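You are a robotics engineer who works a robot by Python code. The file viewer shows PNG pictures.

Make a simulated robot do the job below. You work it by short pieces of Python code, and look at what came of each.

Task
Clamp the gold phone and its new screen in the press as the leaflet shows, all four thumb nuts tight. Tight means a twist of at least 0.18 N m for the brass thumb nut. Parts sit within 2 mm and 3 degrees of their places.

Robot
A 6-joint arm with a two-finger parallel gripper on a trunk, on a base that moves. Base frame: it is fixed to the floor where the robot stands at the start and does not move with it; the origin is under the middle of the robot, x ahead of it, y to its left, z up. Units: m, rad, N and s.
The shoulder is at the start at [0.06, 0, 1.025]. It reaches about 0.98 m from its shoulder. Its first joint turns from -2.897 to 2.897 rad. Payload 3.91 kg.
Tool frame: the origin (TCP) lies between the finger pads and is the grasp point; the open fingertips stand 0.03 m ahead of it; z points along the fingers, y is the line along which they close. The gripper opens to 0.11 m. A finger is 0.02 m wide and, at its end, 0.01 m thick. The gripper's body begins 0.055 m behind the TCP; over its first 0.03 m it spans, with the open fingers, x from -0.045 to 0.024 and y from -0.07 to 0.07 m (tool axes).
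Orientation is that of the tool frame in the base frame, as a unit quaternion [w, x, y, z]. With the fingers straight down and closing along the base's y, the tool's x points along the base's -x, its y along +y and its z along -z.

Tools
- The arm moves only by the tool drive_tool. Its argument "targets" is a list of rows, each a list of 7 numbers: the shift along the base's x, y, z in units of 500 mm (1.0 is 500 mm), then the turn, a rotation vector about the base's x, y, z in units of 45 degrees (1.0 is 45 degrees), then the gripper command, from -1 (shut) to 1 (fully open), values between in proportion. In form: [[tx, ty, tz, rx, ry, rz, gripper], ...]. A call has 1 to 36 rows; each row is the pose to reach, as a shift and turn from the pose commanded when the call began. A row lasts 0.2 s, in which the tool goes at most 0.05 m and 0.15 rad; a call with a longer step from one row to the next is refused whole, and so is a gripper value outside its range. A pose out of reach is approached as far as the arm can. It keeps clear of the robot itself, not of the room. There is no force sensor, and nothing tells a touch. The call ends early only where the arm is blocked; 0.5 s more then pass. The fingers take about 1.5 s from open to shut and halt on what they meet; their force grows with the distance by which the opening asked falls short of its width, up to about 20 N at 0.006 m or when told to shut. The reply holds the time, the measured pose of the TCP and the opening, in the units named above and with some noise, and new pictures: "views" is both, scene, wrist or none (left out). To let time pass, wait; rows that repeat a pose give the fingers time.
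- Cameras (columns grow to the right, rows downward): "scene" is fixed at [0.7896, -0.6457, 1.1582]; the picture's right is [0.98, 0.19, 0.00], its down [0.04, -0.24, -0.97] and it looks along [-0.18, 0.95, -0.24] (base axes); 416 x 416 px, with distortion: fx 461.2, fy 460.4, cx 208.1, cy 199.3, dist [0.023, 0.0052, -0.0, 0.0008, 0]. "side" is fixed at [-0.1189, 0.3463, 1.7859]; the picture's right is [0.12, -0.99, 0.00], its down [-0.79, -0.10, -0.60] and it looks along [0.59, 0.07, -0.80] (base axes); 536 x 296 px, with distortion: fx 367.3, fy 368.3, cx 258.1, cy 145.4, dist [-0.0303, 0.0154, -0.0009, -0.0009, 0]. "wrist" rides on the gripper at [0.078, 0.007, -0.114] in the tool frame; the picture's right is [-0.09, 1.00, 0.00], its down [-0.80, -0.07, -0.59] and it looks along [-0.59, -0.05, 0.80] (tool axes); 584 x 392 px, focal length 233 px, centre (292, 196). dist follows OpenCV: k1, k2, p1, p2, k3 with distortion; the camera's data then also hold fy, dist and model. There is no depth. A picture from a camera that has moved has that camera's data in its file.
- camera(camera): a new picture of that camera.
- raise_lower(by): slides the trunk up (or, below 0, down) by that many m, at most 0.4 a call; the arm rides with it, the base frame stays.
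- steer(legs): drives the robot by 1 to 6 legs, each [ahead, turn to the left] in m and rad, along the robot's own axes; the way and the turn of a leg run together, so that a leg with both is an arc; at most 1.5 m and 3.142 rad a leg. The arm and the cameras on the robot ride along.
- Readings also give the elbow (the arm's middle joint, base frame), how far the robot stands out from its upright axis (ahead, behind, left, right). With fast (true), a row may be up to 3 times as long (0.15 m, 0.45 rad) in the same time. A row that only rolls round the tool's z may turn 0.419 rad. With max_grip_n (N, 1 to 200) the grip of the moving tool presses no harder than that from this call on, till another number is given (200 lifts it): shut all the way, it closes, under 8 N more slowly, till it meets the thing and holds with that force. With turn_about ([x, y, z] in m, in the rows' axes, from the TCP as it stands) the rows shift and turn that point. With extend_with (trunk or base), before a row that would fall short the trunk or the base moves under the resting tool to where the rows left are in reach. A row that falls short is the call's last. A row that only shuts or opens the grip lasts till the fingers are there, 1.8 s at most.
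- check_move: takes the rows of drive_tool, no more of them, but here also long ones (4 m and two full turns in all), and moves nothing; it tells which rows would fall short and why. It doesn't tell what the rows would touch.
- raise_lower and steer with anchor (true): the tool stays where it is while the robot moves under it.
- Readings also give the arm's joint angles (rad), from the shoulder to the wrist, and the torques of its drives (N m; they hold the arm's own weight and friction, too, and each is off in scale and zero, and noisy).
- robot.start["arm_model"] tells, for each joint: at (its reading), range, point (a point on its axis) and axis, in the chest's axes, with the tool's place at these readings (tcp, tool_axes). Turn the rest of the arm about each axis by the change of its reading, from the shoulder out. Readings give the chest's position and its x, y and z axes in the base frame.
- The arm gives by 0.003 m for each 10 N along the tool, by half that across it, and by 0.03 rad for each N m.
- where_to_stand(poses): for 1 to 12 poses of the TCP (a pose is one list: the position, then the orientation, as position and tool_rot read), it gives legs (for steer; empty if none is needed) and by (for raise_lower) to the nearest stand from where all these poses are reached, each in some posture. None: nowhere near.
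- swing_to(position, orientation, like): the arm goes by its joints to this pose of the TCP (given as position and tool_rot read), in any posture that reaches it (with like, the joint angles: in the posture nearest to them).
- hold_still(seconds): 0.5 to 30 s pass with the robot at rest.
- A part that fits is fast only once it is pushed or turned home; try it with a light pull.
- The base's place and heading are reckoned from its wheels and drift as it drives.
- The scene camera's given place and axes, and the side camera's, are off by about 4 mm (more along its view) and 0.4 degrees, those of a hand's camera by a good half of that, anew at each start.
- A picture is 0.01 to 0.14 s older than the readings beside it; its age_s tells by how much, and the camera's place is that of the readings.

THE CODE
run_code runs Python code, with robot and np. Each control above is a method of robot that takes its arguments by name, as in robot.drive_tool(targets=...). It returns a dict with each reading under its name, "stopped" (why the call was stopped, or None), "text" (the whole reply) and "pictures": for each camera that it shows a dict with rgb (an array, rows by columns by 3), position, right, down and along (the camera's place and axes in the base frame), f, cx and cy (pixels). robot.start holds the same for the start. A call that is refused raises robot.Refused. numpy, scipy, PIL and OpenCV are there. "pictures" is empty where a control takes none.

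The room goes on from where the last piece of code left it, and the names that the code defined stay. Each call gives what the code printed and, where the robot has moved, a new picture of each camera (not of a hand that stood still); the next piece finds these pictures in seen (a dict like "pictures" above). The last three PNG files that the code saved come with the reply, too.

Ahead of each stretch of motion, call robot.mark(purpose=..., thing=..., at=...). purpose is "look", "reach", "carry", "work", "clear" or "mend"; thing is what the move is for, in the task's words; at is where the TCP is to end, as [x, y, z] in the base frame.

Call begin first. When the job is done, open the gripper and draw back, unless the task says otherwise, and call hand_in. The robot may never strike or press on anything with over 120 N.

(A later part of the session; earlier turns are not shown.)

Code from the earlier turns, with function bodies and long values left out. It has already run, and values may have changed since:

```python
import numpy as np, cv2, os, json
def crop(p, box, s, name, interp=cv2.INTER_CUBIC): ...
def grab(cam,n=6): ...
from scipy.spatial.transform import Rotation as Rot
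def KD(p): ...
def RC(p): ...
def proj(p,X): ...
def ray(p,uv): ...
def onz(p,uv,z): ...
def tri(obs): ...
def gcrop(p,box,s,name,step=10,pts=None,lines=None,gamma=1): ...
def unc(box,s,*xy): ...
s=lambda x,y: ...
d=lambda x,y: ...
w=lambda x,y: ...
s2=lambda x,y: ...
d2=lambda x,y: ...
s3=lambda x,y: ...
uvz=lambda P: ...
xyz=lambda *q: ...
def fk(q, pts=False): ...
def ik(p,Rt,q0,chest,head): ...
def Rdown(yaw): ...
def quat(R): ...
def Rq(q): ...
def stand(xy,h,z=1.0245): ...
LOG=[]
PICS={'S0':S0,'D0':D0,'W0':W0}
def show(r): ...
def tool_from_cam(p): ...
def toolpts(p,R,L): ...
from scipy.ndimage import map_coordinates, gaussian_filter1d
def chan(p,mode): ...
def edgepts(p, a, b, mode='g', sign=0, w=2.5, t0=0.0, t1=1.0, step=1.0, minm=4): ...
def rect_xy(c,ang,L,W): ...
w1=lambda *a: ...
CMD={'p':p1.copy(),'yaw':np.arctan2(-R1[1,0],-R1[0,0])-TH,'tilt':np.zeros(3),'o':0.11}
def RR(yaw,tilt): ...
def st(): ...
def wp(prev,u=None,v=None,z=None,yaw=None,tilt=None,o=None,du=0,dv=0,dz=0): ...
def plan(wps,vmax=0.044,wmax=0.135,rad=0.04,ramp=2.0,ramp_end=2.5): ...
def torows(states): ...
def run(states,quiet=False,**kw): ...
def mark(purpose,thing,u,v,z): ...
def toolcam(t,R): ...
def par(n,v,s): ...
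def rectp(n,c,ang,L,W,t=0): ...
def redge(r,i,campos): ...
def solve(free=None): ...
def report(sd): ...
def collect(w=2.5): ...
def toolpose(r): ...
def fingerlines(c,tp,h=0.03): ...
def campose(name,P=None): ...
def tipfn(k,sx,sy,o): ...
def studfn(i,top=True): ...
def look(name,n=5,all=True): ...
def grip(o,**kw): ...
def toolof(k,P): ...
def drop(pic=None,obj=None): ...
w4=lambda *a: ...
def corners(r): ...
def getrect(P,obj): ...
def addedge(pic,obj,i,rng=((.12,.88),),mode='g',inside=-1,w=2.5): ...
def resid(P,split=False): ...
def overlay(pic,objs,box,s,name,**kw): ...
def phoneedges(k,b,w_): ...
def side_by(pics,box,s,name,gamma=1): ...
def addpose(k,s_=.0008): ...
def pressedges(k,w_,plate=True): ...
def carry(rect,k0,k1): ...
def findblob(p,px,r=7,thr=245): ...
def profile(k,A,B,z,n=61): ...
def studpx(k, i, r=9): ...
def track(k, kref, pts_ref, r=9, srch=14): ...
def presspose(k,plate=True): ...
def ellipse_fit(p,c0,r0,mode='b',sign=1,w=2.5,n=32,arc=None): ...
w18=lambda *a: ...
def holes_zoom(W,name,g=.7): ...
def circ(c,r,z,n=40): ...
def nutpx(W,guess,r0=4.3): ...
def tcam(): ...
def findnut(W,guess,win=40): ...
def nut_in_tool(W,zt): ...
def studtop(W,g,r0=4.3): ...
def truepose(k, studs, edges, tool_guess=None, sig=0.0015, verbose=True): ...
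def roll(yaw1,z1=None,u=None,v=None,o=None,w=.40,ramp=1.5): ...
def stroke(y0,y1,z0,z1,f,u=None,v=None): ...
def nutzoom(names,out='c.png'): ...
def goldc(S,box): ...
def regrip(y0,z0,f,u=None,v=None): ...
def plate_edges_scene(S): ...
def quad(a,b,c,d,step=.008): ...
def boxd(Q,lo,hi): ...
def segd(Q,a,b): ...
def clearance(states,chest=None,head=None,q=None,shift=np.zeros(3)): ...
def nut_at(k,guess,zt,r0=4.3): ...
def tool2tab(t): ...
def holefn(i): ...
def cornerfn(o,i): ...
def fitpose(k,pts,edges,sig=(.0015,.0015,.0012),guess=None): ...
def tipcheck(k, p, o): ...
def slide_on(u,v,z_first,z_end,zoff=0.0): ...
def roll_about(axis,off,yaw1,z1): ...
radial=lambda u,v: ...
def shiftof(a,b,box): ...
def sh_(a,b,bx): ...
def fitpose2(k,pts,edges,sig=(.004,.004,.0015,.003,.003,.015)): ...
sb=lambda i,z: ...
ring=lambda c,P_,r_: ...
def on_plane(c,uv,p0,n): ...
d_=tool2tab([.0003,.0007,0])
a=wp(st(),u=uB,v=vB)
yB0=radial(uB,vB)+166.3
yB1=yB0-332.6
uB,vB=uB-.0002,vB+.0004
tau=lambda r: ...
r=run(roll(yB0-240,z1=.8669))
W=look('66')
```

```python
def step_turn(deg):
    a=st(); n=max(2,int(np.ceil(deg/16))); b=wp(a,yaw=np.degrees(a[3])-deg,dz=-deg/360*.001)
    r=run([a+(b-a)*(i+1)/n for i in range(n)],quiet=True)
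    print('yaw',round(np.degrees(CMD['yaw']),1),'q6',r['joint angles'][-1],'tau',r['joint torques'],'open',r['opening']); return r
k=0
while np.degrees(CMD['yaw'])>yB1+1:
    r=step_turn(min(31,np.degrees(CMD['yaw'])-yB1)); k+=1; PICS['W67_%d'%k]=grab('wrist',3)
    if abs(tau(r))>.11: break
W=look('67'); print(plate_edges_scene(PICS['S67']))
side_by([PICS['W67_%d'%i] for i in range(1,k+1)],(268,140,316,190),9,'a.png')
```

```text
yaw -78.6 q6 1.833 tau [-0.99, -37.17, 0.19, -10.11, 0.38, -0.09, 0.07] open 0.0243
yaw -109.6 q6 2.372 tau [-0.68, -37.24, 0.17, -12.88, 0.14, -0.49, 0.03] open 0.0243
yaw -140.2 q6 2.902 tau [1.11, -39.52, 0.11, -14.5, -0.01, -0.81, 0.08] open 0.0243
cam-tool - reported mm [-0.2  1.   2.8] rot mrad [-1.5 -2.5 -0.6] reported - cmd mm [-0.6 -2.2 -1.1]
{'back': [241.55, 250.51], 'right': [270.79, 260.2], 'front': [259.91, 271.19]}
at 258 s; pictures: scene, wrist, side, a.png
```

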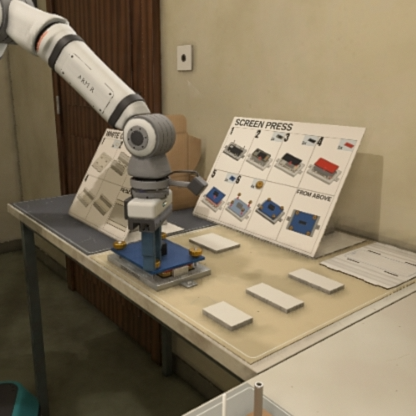

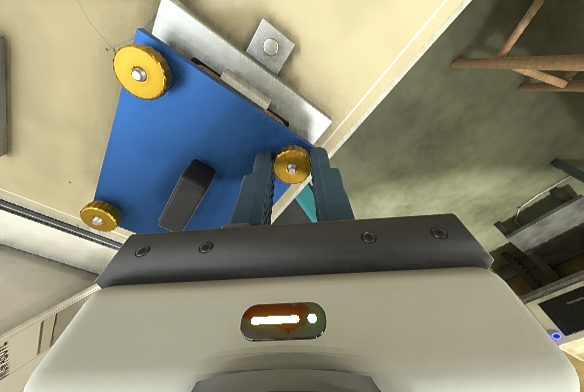

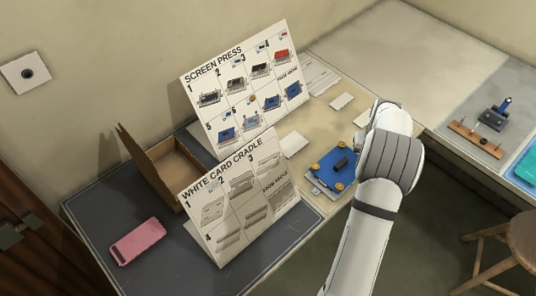

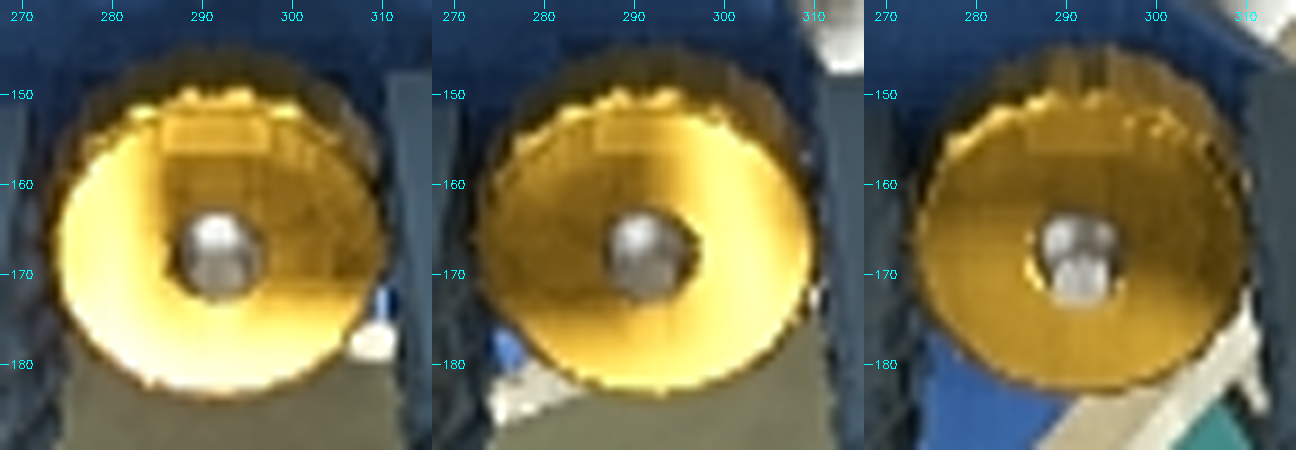

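```python
r=regrip(yB0,.8666,20); look('68',n=3,all=False)
k=0
while k<4:
    r=step_turn(30); k+=1; PICS['W69_%d'%k]=grab('wrist',3)
    if abs(tau(r))>.13: break
W=look('69'); print(plate_edges_scene(PICS['S69']))
side_by([PICS['W68']]+[PICS['W69_%d'%i] for i in range(1,k+1)],(268,140,316,190),6,'a.png')
gcrop(PICS['S69'],(100,215,230,300),8,'b.png')
```

```text
t 263.9 pos [0.5491, 0.0938, 0.8681] uvz [0.3574 0.4273 0.8681] open 0.0246 stopped None
  yaw(table) 192.52 z-axis(uv) [-0.0009 -0.0027] q [0.681, 0.803, 0.0, 1.445, -0.002, 0.895, -2.904] tau [1.05, -32.8, 0.18, -7.05, 0.06, 0.22, 0.03]
  cmd [0.357  0.4281 0.8666] 192.38
cam-tool - reported mm [0.4 0.3 0.4] rot mrad [-0.7 -0.3  1.2] reported - cmd mm [ 0.3 -0.8  1.5]
yaw 162.4 q6 -2.384 tau [-0.37, -32.76, 0.15, -6.83, 0.23, 0.42, 0.07] open 0.0243
yaw 132.4 q6 -1.854 tau [-1.03, -33.07, 0.18, -7.8, 0.38, 0.08, 0.03] open 0.0243
yaw 102.4 q6 -1.337 tau [-0.76, -32.25, 0.19, -8.39, 0.39, 0.19, 0.07] open 0.0243
yaw 72.4 q6 -0.812 tau [0.11, -32.49, 0.21, -8.79, 0.1, 0.11, 0.09] open 0.0243
cam-tool - reported mm [1.5 0.4 1.9] rot mrad [-0.7 -0.6 -0.2] reported - cmd mm [-0.7 -0.8  0.1]
{'back': [241.51, 250.59], 'right': [271.05, 260.16], 'front': [260.12, 271.14]}
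at 267 s; pictures: scene, wrist, side, a.png, b.png
```

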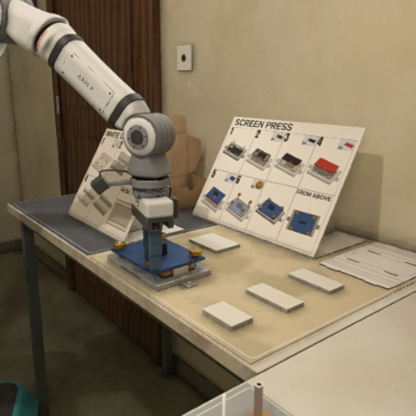

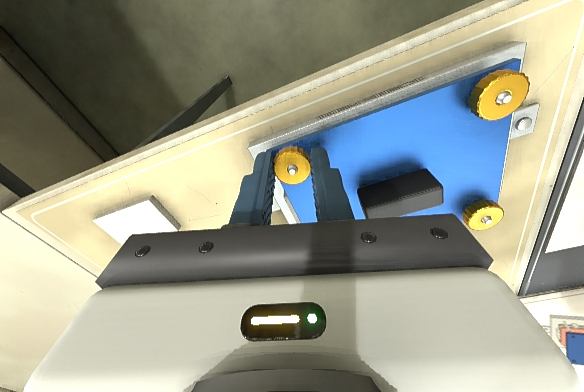

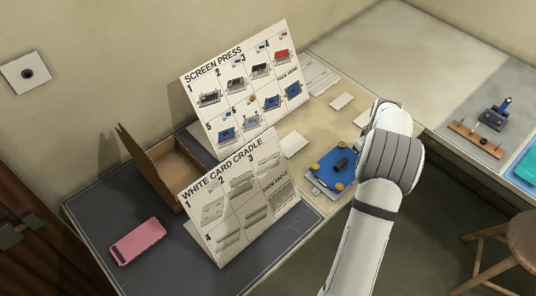

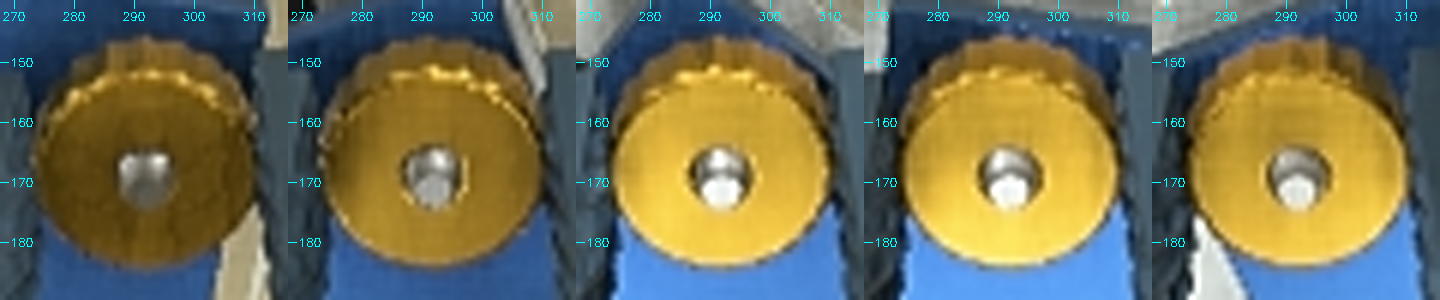

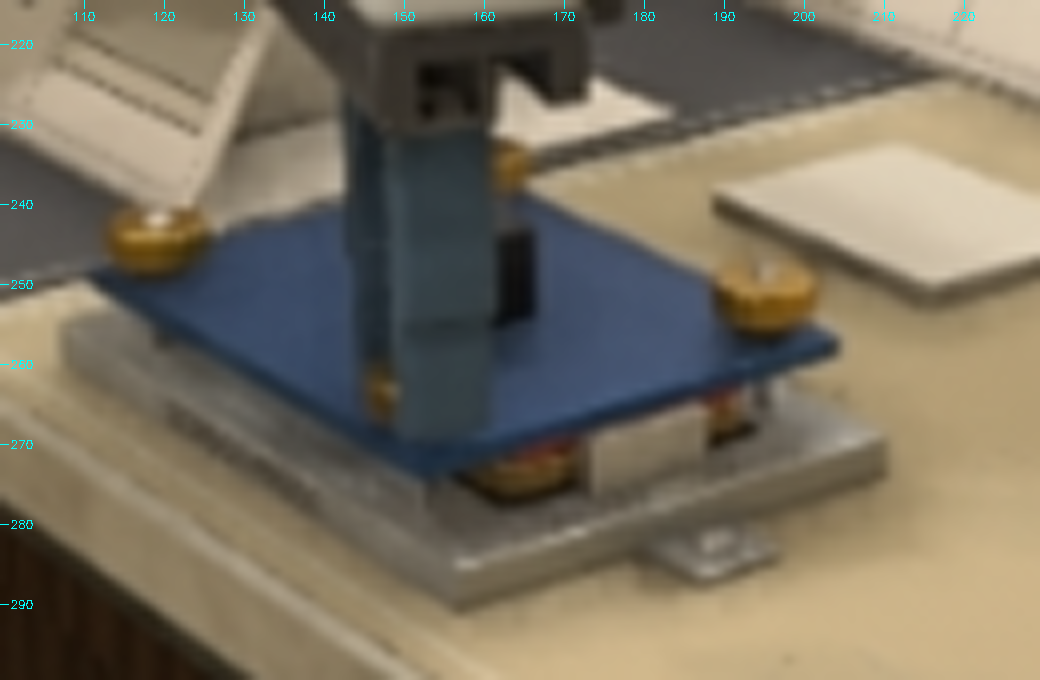

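```python
def nutrim(W,zt=.0195,x0=(0,0)):
    # radius of the head's outline against angle, in the tool frame
    I=W['rgb'].astype(float); G=(I[...,0]-I[...,2])/(I.sum(2)+30); tc=tcam(); out=[]
    for z_,arc in ((zt,(125,235)),(zt+.0065,(-55,55))):
        A_=np.radians(np.linspace(*arc,90)); rr=np.arange(.0095,.0155,.00005); Rr=[]
        for a in A_:
            P_=proj(tc,np.c_[x0[0]+rr*np.cos(a),x0[1]+rr*np.sin(a),np.full(len(rr),z_)])
            g=-gaussian_filter1d(map_coordinates(G,[P_[:,1],P_[:,0]],order=3),6,order=1,mode='nearest'); g=np.maximum(g-g.max()*.3,0)
            Rr.append((g*rr).sum()/g.sum())
        out.append((A_,np.array(Rr)))
    return out
def knurl(W,n=20,**kw):
    res=[]
    for A_,Rr in nutrim(W,**kw):
        M=np.c_[np.ones_like(A_),np.cos(A_),np.sin(A_),np.cos(2*A_),np.sin(2*A_),np.cos(n*A_),np.sin(n*A_)]; x=np.linalg.lstsq(M,Rr,rcond=None)[0]
        res.append((round(float(np.degrees(np.arctan2(x[-1],x[-2]))/n%(360/n)),1),round(float(np.hypot(*x[-2:])*1000),2)))
    return res
for n in (16,18,20,22,24): print(n,knurl(PICS['W69_3'],n),knurl(PICS['W56'],n))
for k in ['50','52','53','54','55','56','60','61','62','63','64','65','66','67_1','67_2','67_3','68','69_1','69_2','69_3','69_4','69','38','39','40','41','42','43','44']:
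    if 'W'+k in PICS: print(k,knurl(PICS['W'+k]))
side_by([PICS['W69_2'],PICS['W69_3'],PICS['W69']],(268,140,316,190),9,'a.png')
```

```text
16 [(11.0, 0.02), (10.8, 0.11)] [(22.2, 0.02), (21.8, 0.18)]
18 [(2.2, 0.04), (8.7, 0.01)] [(3.5, 0.06), (0.6, 0.09)]
20 [(2.0, 0.07), (17.3, 0.1)] [(5.1, 0.12), (5.1, 0.15)]
22 [(2.8, 0.03), (15.5, 0.05)] [(5.5, 0.1), (4.2, 0.12)]
24 [(7.9, 0.03), (5.8, 0.04)] [(6.7, 0.03), (14.7, 0.06)]
50 [(2.9, 0.19), (17.2, 0.17)]
52 [(4.9, 0.14), (1.3, 0.23)]
53 [(4.3, 0.09), (1.3, 0.15)]
54 [(13.2, 0.13), (11.3, 0.07)]
55 [(3.8, 0.1), (17.7, 0.12)]
56 [(5.1, 0.12), (5.1, 0.15)]
60 [(3.3, 0.1), (3.8, 0.16)]
61 [(4.7, 0.08), (5.5, 0.08)]
62 [(8.1, 0.15), (7.5, 0.11)]
63 [(17.4, 0.04), (17.9, 0.24)]
64 [(6.7, 0.07), (6.6, 0.18)]
65 [(12.9, 0.09), (12.1, 0.08)]
66 [(12.0, 0.14), (13.4, 0.15)]
67_1 [(12.9, 0.14), (12.6, 0.14)]
67_2 [(4.6, 0.04), (11.7, 0.09)]
67_3 [(14.7, 0.12), (13.3, 0.08)]
68 [(4.9, 0.04), (3.6, 0.16)]
69_1 [(3.3, 0.08), (1.3, 0.16)]
69_2 [(2.4, 0.07), (2.3, 0.14)]
69_3 [(2.0, 0.07), (17.3, 0.1)]
69_4 [(1.7, 0.09), (0.2, 0.11)]
69 [(1.6, 0.09), (0.2, 0.11)]
38 [(8.2, 0.06), (7.5, 0.11)]
39 [(11.5, 0.03), (6.5, 0.11)]
40 [(15.1, 0.07), (11.4, 0.11)]
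41 [(17.0, 0.1), (13.3, 0.09)]
42 [(7.6, 0.1), (6.9, 0.11)]
43 [(13.1, 0.07), (10.2, 0.15)]
44 [(12.9, 0.07), (10.1, 0.15)]
at 267 s; pictures: a.png
```

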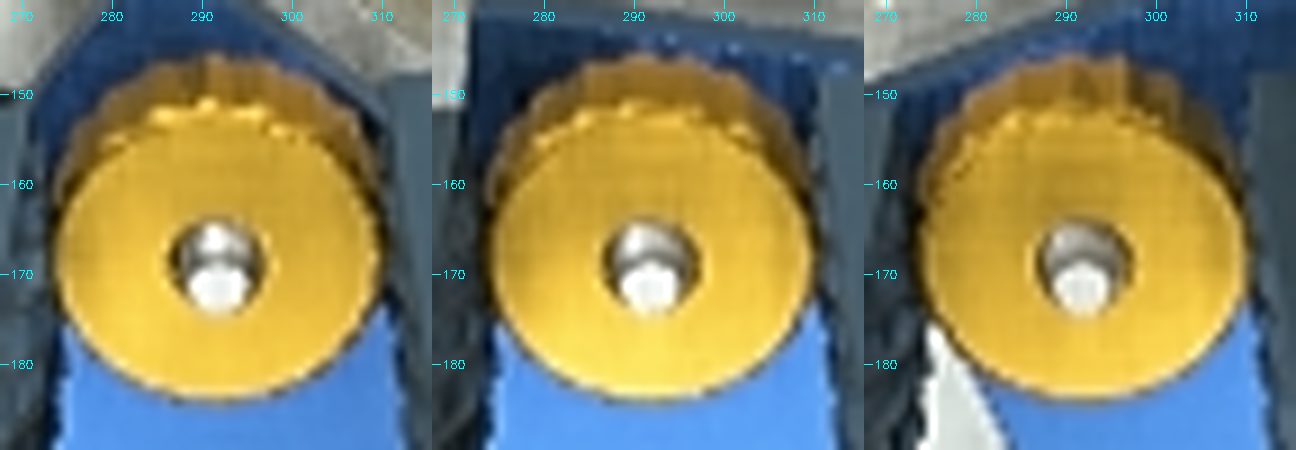

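```python
base=[tau(r_) for r_ in LOG if 'joint torques' in r_ and r_['opening']>.033]; print('free',np.mean(base),np.std(base),len(base))
for i in range(3):
    r=robot.hold_still(seconds=.5); print(r['clock'],r['joint angles'][-1],r['joint torques'])
```

```text
free 0.02388888888888889 0.026063786901644223 36
267.7 -0.812 [0.24, -32.45, 0.16, -8.19, 0.13, -0.2, 0.03]
268.2 -0.812 [0.23, -32.53, 0.14, -8.47, 0.04, 0.06, 0.06]
268.7 -0.81 [0.23, -32.13, 0.17, -8.74, 0.08, 0.14, 0.02]
at 269 s; pictures: scene, wrist, side
```

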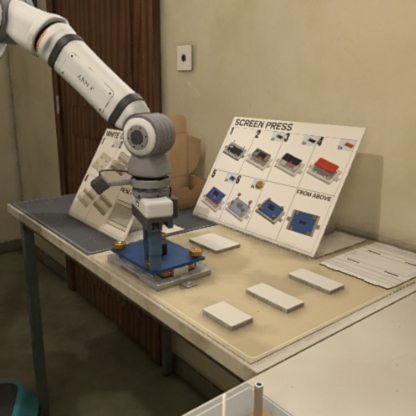

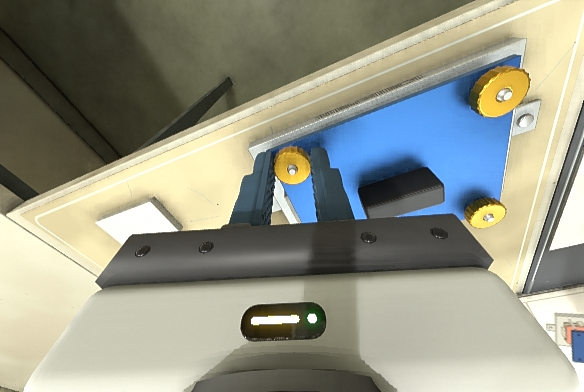

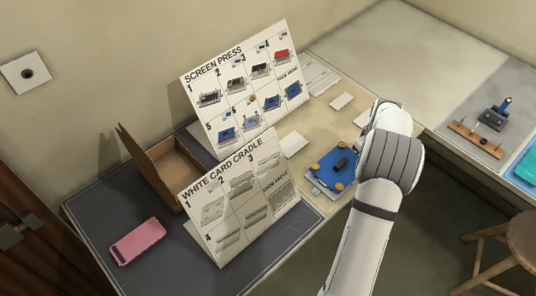

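```python
def turn_check(deg,name):
    a=np.degrees(CMD['yaw']); r=run(roll(a-deg,z1=st()[2]-deg/360*.001,w=.35,ramp=1),quiet=True); PICS['W'+name]=grab('wrist',4)
    print(name,'t',r['clock'],'yaw',round(np.degrees(CMD['yaw']),1),'q6',r['joint angles'][-1],'tau',r['joint torques'],'open',r['opening'],'knurl',knurl(PICS['W'+name])); return r
PICS['W70_0']=grab('wrist',4); print(knurl(PICS['W70_0']))
r=turn_check(63,'70_1')
if tau(r)<.15: r=turn_check(63,'70_2')
W=look('70'); print(plate_edges_scene(PICS['S70']))
side_by([PICS[k] for k in ('W70_0','W70_1','W70')],(268,140,316,190),9,'a.png')
gcrop(PICS['S70'],(100,215,230,300),8,'b.png')
```

```text
[(1.4, 0.08), (0.2, 0.11)]
70_1 t 270.0 yaw 9.4 q6 0.293 tau [1.41, -32.3, 0.1, -7.94, -0.1, 0.29, 0.02] open 0.0249 knurl [(14.6, 0.19), (14.4, 0.07)]
70_2 t 271.5 yaw -53.6 q6 1.395 tau [0.16, -34.09, 0.23, -9.76, 0.0, 0.07, -0.08] open 0.0247 knurl [(7.6, 0.15), (3.5, 0.15)]
cam-tool - reported mm [-0.3 -0.9  1.2] rot mrad [-1.1  1.1 -0.5] reported - cmd mm [-0.  -0.7 -0.7]
{'back': [241.6, 250.44], 'right': [271.0, 260.27], 'front': [260.08, 271.46]}
at 271 s; pictures: scene, wrist, side, a.png, b.png
```

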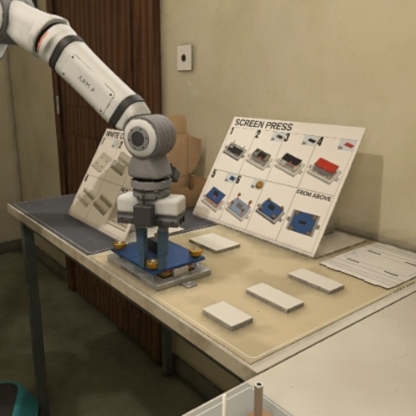

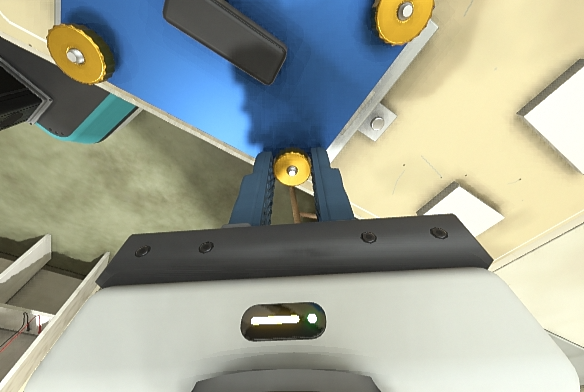

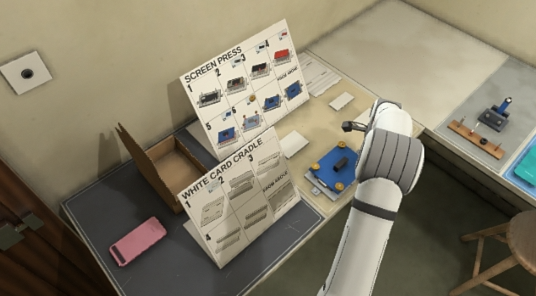

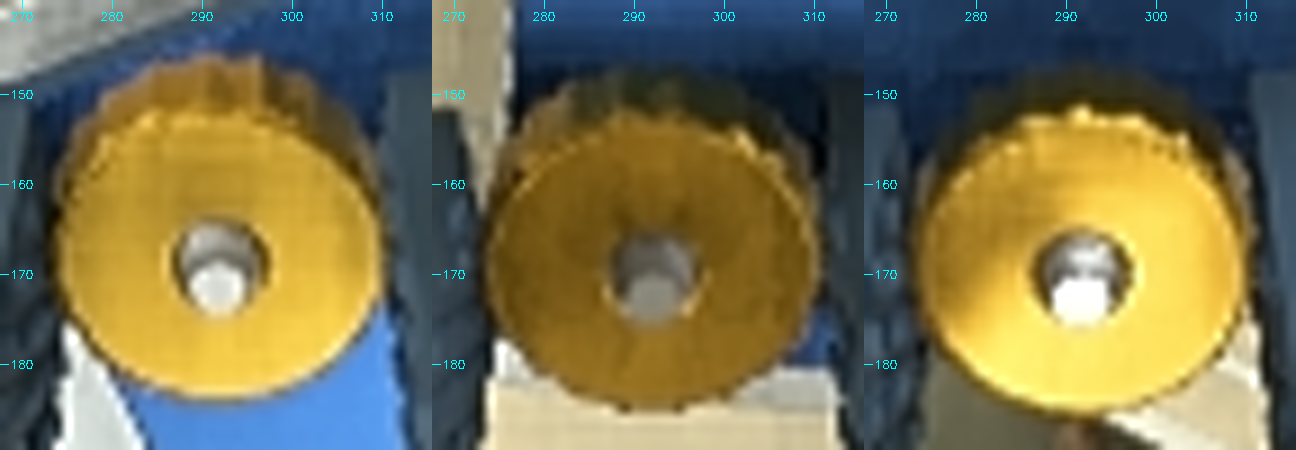

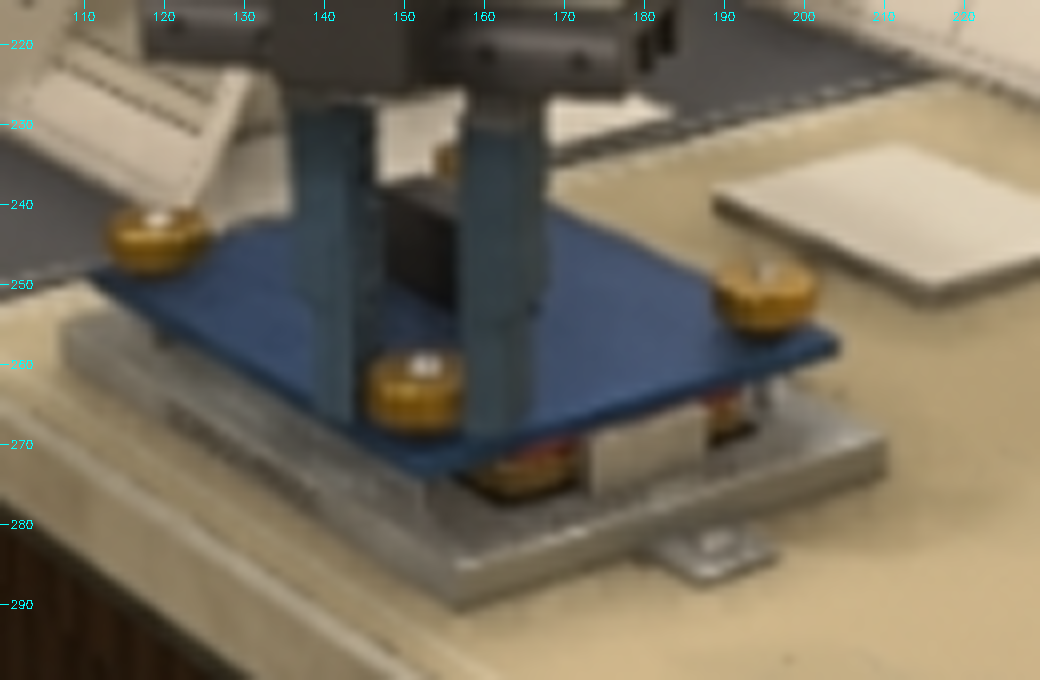

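```python
def creep_turn(deg,n,name=None):
    a=st(); b=wp(a,yaw=np.degrees(a[3])-deg); t0=LOG[-1]['clock']
    r=run([a+(b-a)*(i+1)/n for i in range(n)],quiet=True)
    if name: PICS['W'+name]=grab('wrist',4)
    print('dt',round(r['clock']-t0,1),'yaw',round(np.degrees(CMD['yaw']),1),'q6',r['joint angles'][-1],'tau',r['joint torques'],'open',r['opening'],knurl(PICS['W'+name]) if name else ''); return r
r=creep_turn(4,4,'71')
r=robot.hold_still(seconds=.5); print(r['clock'],r['joint angles'][-1],r['joint torques'])
```

```text
dt 1.0 yaw -57.6 q6 1.459 tau [0.36, -34.49, 0.19, -9.95, 0.15, -0.06, 0.11] open 0.0247 [(1.4, 0.04), (4.3, 0.05)]
273.0 1.461 [0.49, -34.77, 0.18, -9.94, 0.19, 0.01, 0.11]
at 273 s; pictures: scene, wrist, side
```

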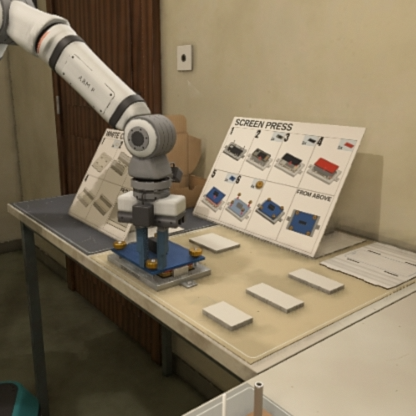

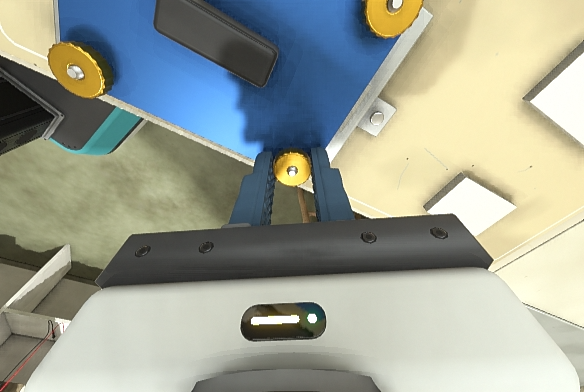

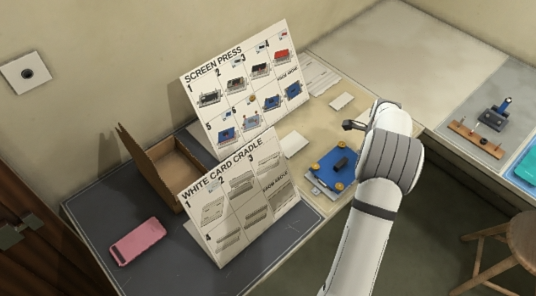

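```python
r=creep_turn(5,4,'72'); r=creep_turn(5,4,'73')
side_by([PICS[k] for k in ('W70','W71','W72','W73')],(268,140,316,190),8,'a.png',gamma=.7)
```

```text
dt 2.0 yaw -62.6 q6 1.539 tau [0.36, -39.68, 0.22, -12.2, 0.19, 0.03, 0.1] open 0.0247 [(3.0, 0.05), (13.3, 0.1)]
dt 1.1 yaw -67.6 q6 1.621 tau [0.26, -37.17, 0.13, -11.79, 0.08, -0.12, 0.12] open 0.0248 [(12.1, 0.05), (11.7, 0.06)]
at 276 s; pictures: scene, wrist, side, a.png
```

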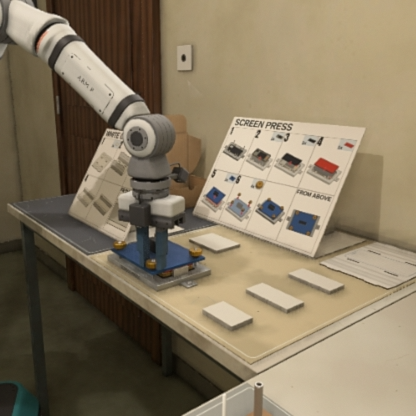

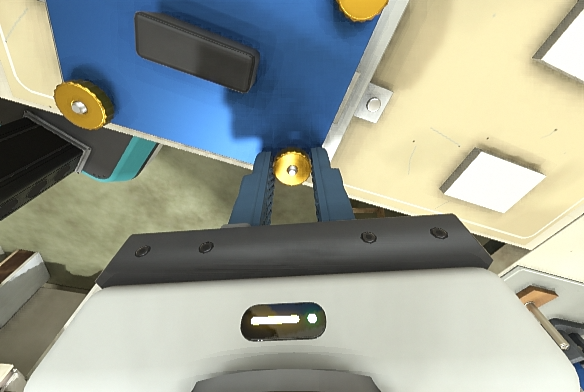

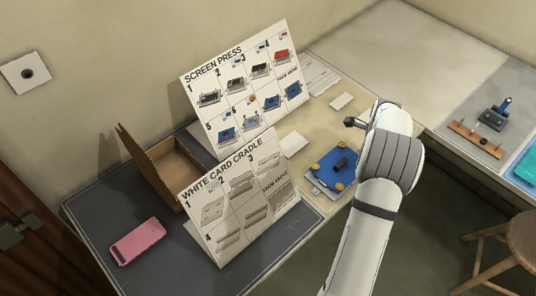

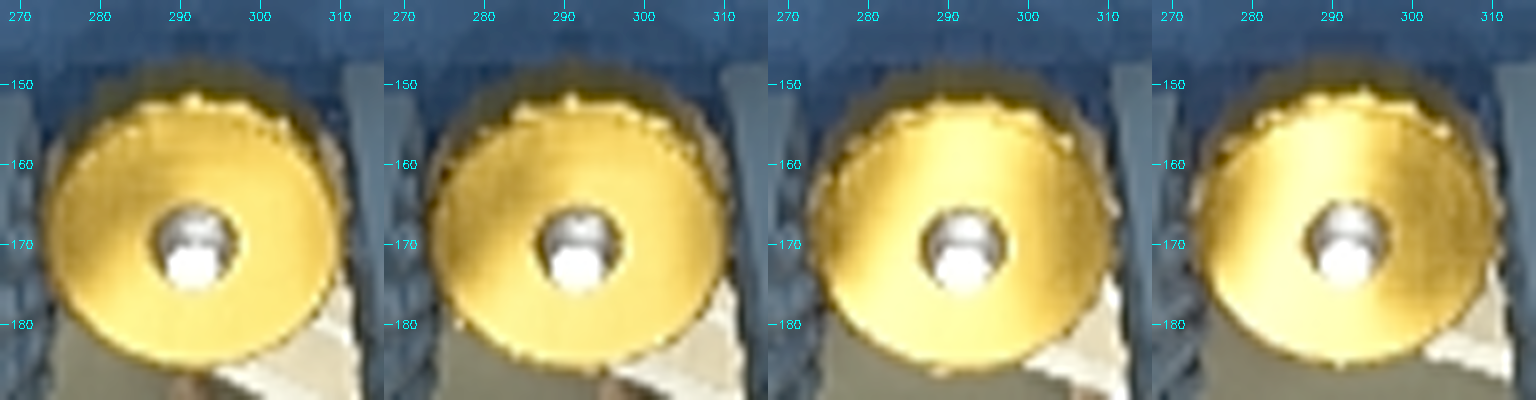

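```python
def creep_turn(deg,n,name=None,pre=0,**kw):
    a=st(); b=wp(a,yaw=np.degrees(a[3])-deg); t0=LOG[-1]['clock']
    r=run([a]*pre+[a+(b-a)*(i+1)/n for i in range(n)],quiet=True,**kw)
    if name: PICS['W'+name]=grab('wrist',6)
    print('dt',round(r['clock']-t0,1),'yaw',round(np.degrees(CMD['yaw']),1),'q6',r['joint angles'][-1],'lag',round(radial(*st()[:2])*np.pi/180-CMD['yaw']-r['joint angles'][-1],4),'tau',r['joint torques'],'open',r['opening'],knurl(PICS['W'+name]) if name else ''); return r
r=creep_turn(5,4,'74',pre=2,max_grip_n=200); print(r['text'])
r=creep_turn(5,4,'75')
side_by([PICS[k] for k in ('W73','W74','W75')],(268,140,316,190),9,'a.png',gamma=.7)
```

```text
dt 1.4 yaw -72.6 q6 1.716 lag 0.0074 tau [0.39, -37.25, 0.23, -11.9, 0.15, -0.2, 0.09] open 0.0249 [(7.8, 0.11), (4.0, 0.12)]
clock: 277.0
position: [0.5485, 0.0935, 0.8658]
tool_rot: [-0.001, 0.833, 0.553, 0.0]
opening: 0.0249
joint angles: [0.681, 0.805, 0.0, 1.449, 0.002, 0.894, 1.716]
joint torques: [0.39, -37.25, 0.23, -11.9, 0.15, -0.2, 0.09]
elbow: [0.2472, 0.1698, 1.2735]
joints allow a turn about the tool's z of: [1.222, -4.712]
trunk travel left (down, up): [-0.45, 0.16]
robot x, y, heading: [-0.109, 0.2244, 0.429]
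stands out: [0.634, 0.26, 0.267, 0.452]
chest position: [-0.1102, 0.2236, 1.0241]
chest axes: [[0.909, 0.4169, -0.0002], [-0.4169, 0.909, 0.0001], [0.0002, 0.0, 1.0]]
dt 1.1 yaw -77.6 q6 1.808 lag 0.0026 tau [0.82, -37.03, 0.21, -9.29, -0.02, 0.18, 0.09] open 0.0248 [(1.3, 0.14), (0.4, 0.07)]
at 278 s; pictures: scene, wrist, side, a.png
```

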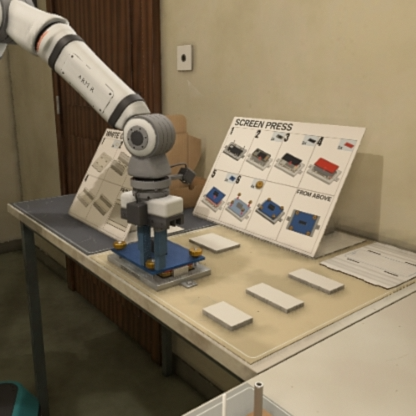

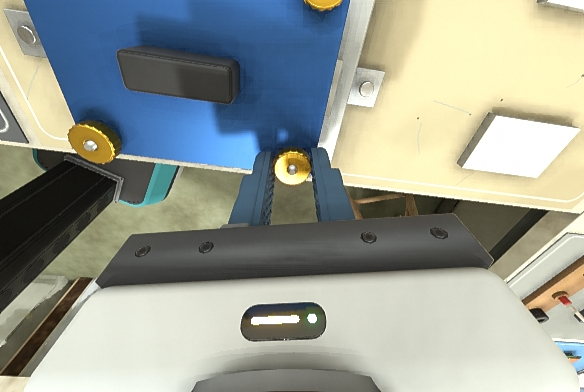

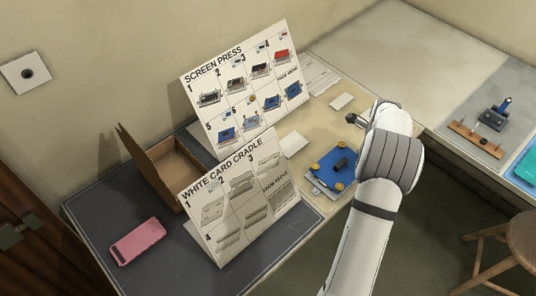

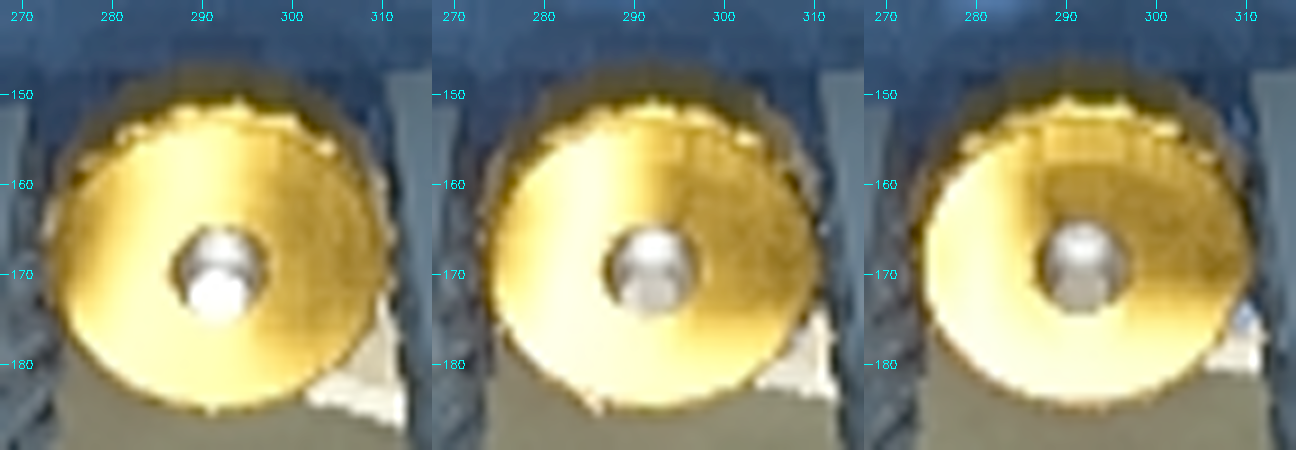

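```python
def nutc(W):
    pts=[]; I=W['rgb'].astype(float); G=(I[...,0]-I[...,2])/(I.sum(2)+30)
    col=G[140:195,288:296].mean(1); g=gaussian_filter1d(np.interp(np.arange(0,54,.1),np.arange(55),col),8,order=1)
    return round(140+(250+np.argmin(g[250:]))*.1,1)
z0=st()[2]; print('far rim row',nutc(PICS['W75']))
for i,dz in enumerate((.003,.006)):
    r=run([wp(st(),z=z0+dz-.0015),wp(st(),z=z0+dz)],quiet=True); PICS['W76_%d'%i]=grab('wrist',4)
    print(r['clock'],dz,r['position'][2],r['joint torques'],r['opening'],nutc(PICS['W76_%d'%i]))
r=robot.hold_still(seconds=.5); PICS['W76_2']=grab('wrist',4); print(r['clock'],r['position'][2],r['joint torques'],r['opening'],nutc(PICS['W76_2']))
side_by([PICS[k] for k in ('W75','W76_0','W76_1','W76_2')],(268,140,316,190),8,'a.png',gamma=.7)
```

```text
far rim row 165.0
278.6 0.003 0.8661 [0.27, -43.51, 0.23, -14.06, 0.09, 0.0, 0.07] 0.0248 165.0
279.4 0.006 0.8697 [0.25, -45.26, 0.21, -15.86, 0.08, -0.38, -0.02] 0.0251 184.4
279.9 0.8698 [0.34, -44.93, 0.21, -15.91, 0.05, -0.45, -0.02] 0.0248 184.1
at 280 s; pictures: scene, wrist, side, a.png
```

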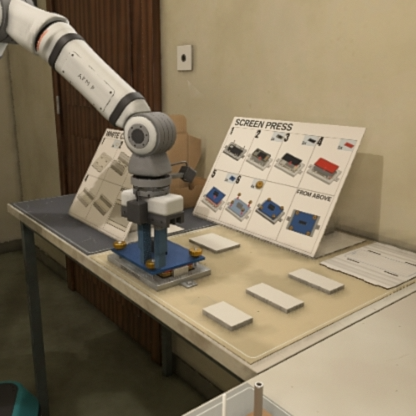

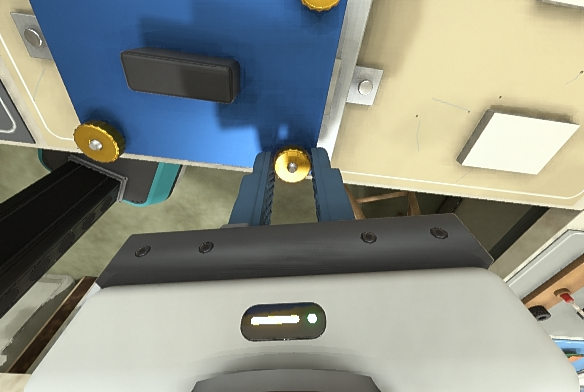

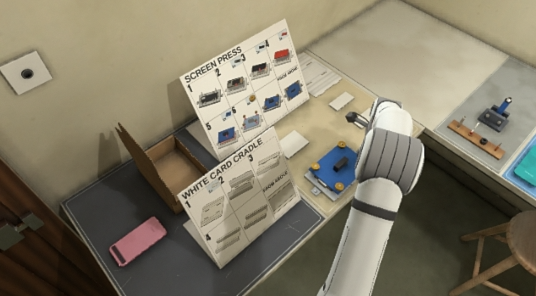

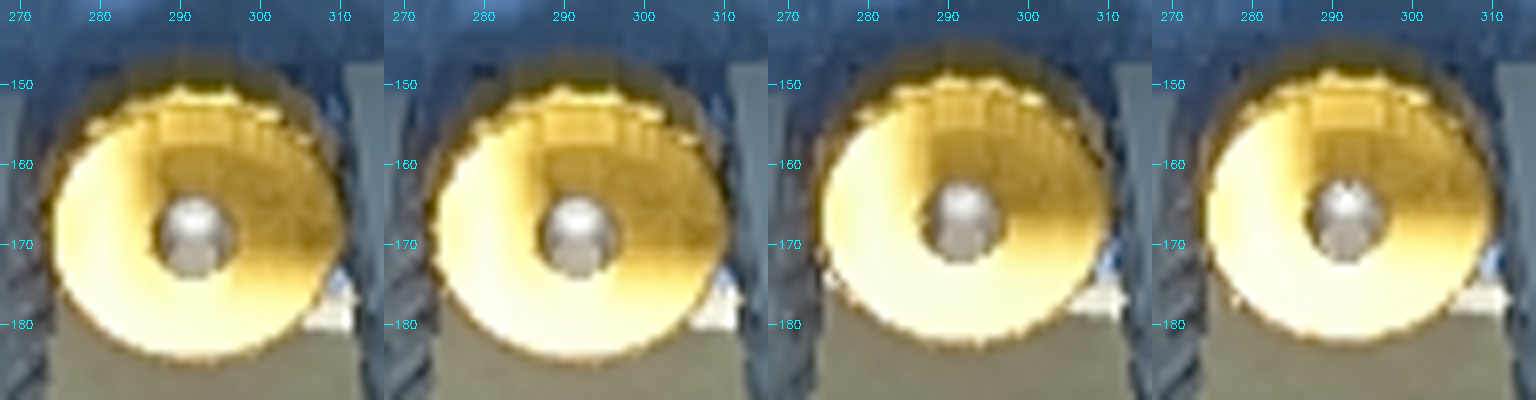

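```python
a=wp(st(),o=.034); b=wp(a,z=.865)
r=run([a,wp(a,z=.868),b,wp(b,o=0.0)],max_grip_n=200); PICS['W77']=grab('wrist',6); print(knurl(PICS['W77']))
r=creep_turn(3,3,'78'); r=creep_turn(4,3,'79')
side_by([PICS[k] for k in ('W77','W78','W79')],(268,140,316,190),9,'a.png',gamma=.7)
PICS['S79']=grab('scene',5); gcrop(PICS['S79'],(120,235,200,290),12,'b.png')
```

```text
t 281.5 pos [0.549, 0.0932, 0.8658] uvz [0.3577 0.4268 0.8658] open 0.0248 stopped None
  yaw(table) -77.59 z-axis(uv) [ 0.0019 -0.0006] q [0.679, 0.803, 0.0, 1.452, -0.003, 0.887, 1.812] tau [0.08, -37.6, 0.16, -12.03, 0.07, -0.63, 0.03]
  cmd [0.357  0.4281 0.865 ] -77.62
[(2.1, 0.07), (2.6, 0.06)]
dt 0.9 yaw -80.6 q6 1.862 lag 0.001 tau [0.04, -36.94, 0.2, -12.45, 0.14, -0.5, 0.04] open 0.0248 [(18.0, 0.14), (15.9, 0.05)]
dt 0.8 yaw -84.6 q6 1.927 lag 0.0058 tau [1.08, -35.14, 0.17, -8.42, 0.06, 0.16, 0.04] open 0.0246 [(17.9, 0.18), (9.2, 0.09)]
at 283 s; pictures: scene, wrist, side, a.png, b.png
```

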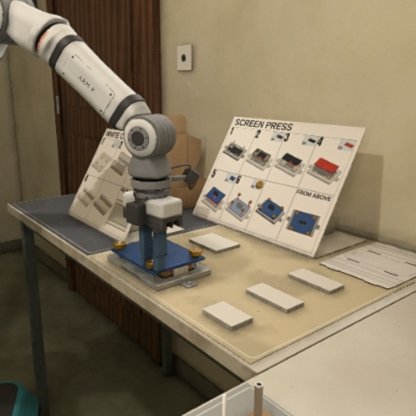

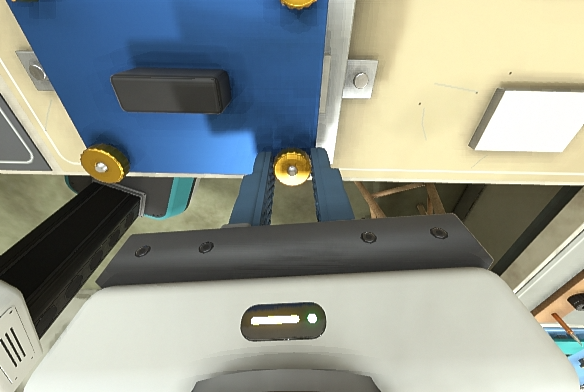

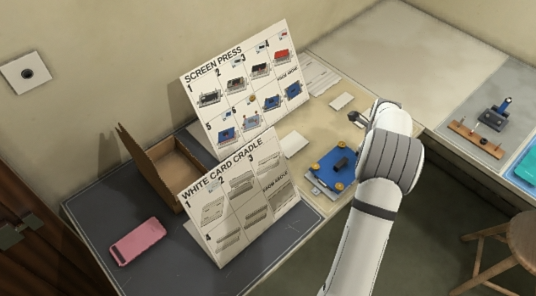

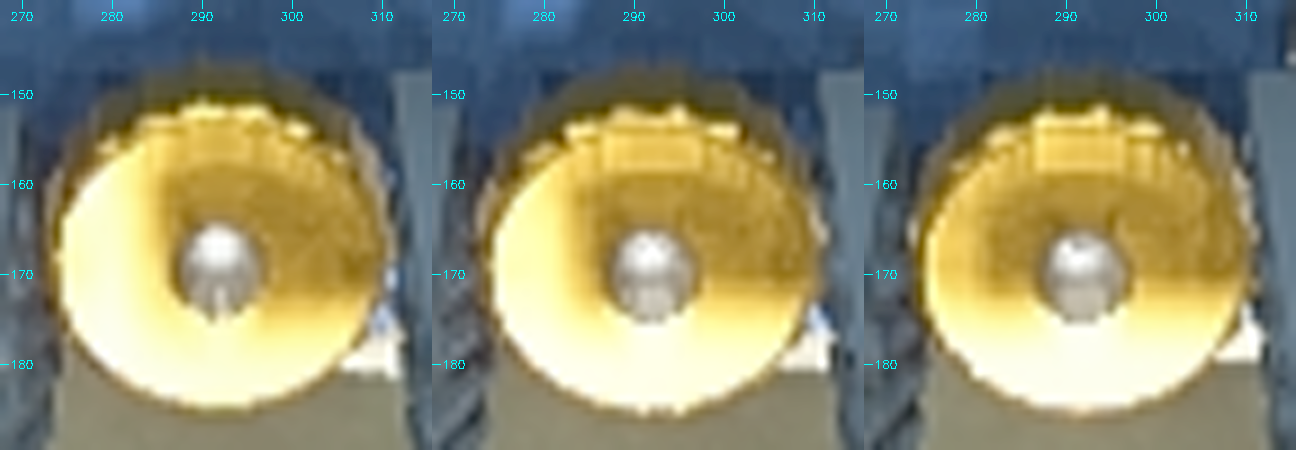

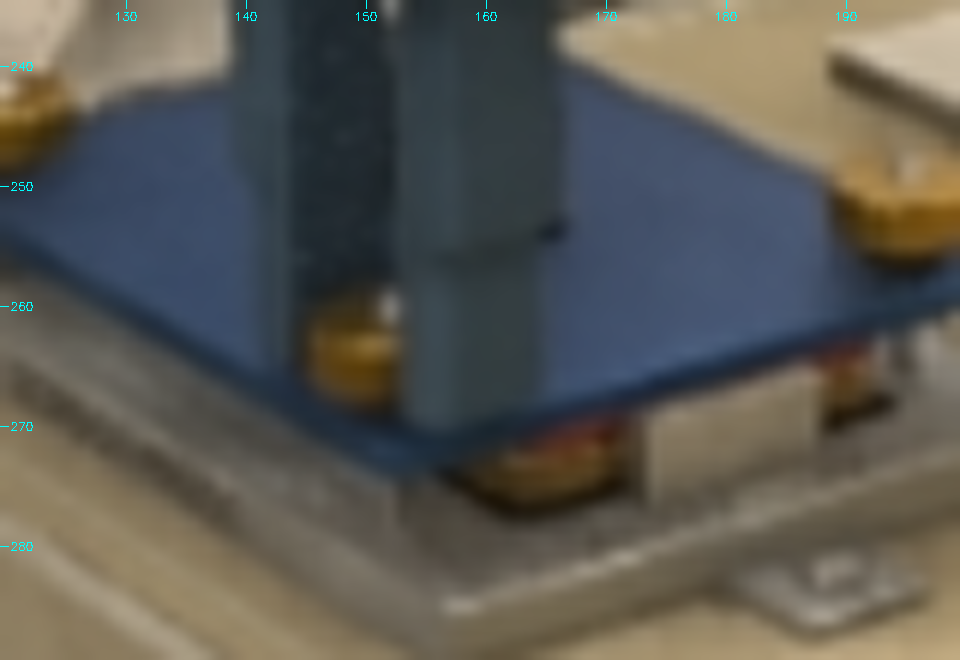

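```python
def wrench(r,ref,pt):
    # force on the hand at pt (table axes) from the change of the drive torques
    ch=np.array(r['chest position']); hd=np.arctan2(r['chest axes'][0][1],r['chest axes'][0][0]); q=np.array(r['joint angles'])
    Rc=Rot.from_euler('z',hd).as_matrix(); p0,R0=fk(q); off=R0.T@(Rc.T@(xyz(pt)-ch)-p0); J=[]
    for i in (0,1,3,4,5):
        q2=q.copy(); q2[i]+=1e-5; p1,R1=fk(q2); J.append(uvz(Rc@((p1+R1@off)-(p0+R0@off)))/1e-5)
    d=(np.array(r['joint torques'])-ref)[[0,1,3,4,5]]; sg=np.array([.3,.8,.5,.08,.08])
    F=np.linalg.lstsq(np.array(J)/sg[:,None],d/sg,rcond=None)[0]; return F,(np.array(J)@F-d).round(2)
refB=np.array([.33,-35.8,.17,-9.8,.06,-.08,.024]); ptB=np.array([.357,.428,.843])
a0=st(); ex=tool2tab([1,0,0])
for i,d in enumerate((.002,.004)):
    r=run([wp(a0,du=ex[0]*(d-.001),dv=ex[1]*(d-.001)),wp(a0,du=ex[0]*d,dv=ex[1]*d)],quiet=True); PICS['W80_%d'%i]=grab('wrist',4)
    F,e=wrench(r,refB,ptB); print(d,r['joint torques'],r['opening'],'F by hand',F.round(1),'along',round(F@ex,1),e)
side_by([PICS[k] for k in ('W79','W80_0','W80_1')],(268,140,316,195),9,'a.png',gamma=.7)
for r_ in LOG[-7:-2]: print(r_['clock'],wrench(r_,refB,ptB))
```

```text
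0.002 [-2.88, -35.36, 0.21, -9.42, 0.66, -0.11, 0.0] 0.0246 F by hand [-1.8  3.8 -1. ] along 4.0 [ 0.58  0.17 -0.11  0.15  0.  ]
0.004 [-3.27, -34.77, 0.17, -11.38, 0.73, -0.43, -0.03] 0.0246 F by hand [-0.6  5.  -0.2] along 5.0 [ 0.67 -1.18  0.93  0.17 -0.04]
278.6 (array([-0.3079, -0.013 , 13.0941]), array([-0.02, -0.41,  0.32, -0.  , -0.01]))
279.4 (array([ 1.2337,  0.7207, 15.808 ]), array([ 0.02, -0.66,  0.51,  0.  , -0.02]))
281.5 (array([2.1164, 1.2697, 2.7757]), array([ 0.12, -0.38,  0.3 ,  0.03, -0.01]))
282.4 (array([1.5914, 1.2606, 2.9992]), array([ 0.02, -1.09,  0.86,  0.01, -0.03]))
283.2 (array([-0.7653, -0.9851, -1.5377]), array([-0.41,  0.5 , -0.42, -0.1 ,  0.02]))
at 284 s; pictures: scene, wrist, side, a.png
```

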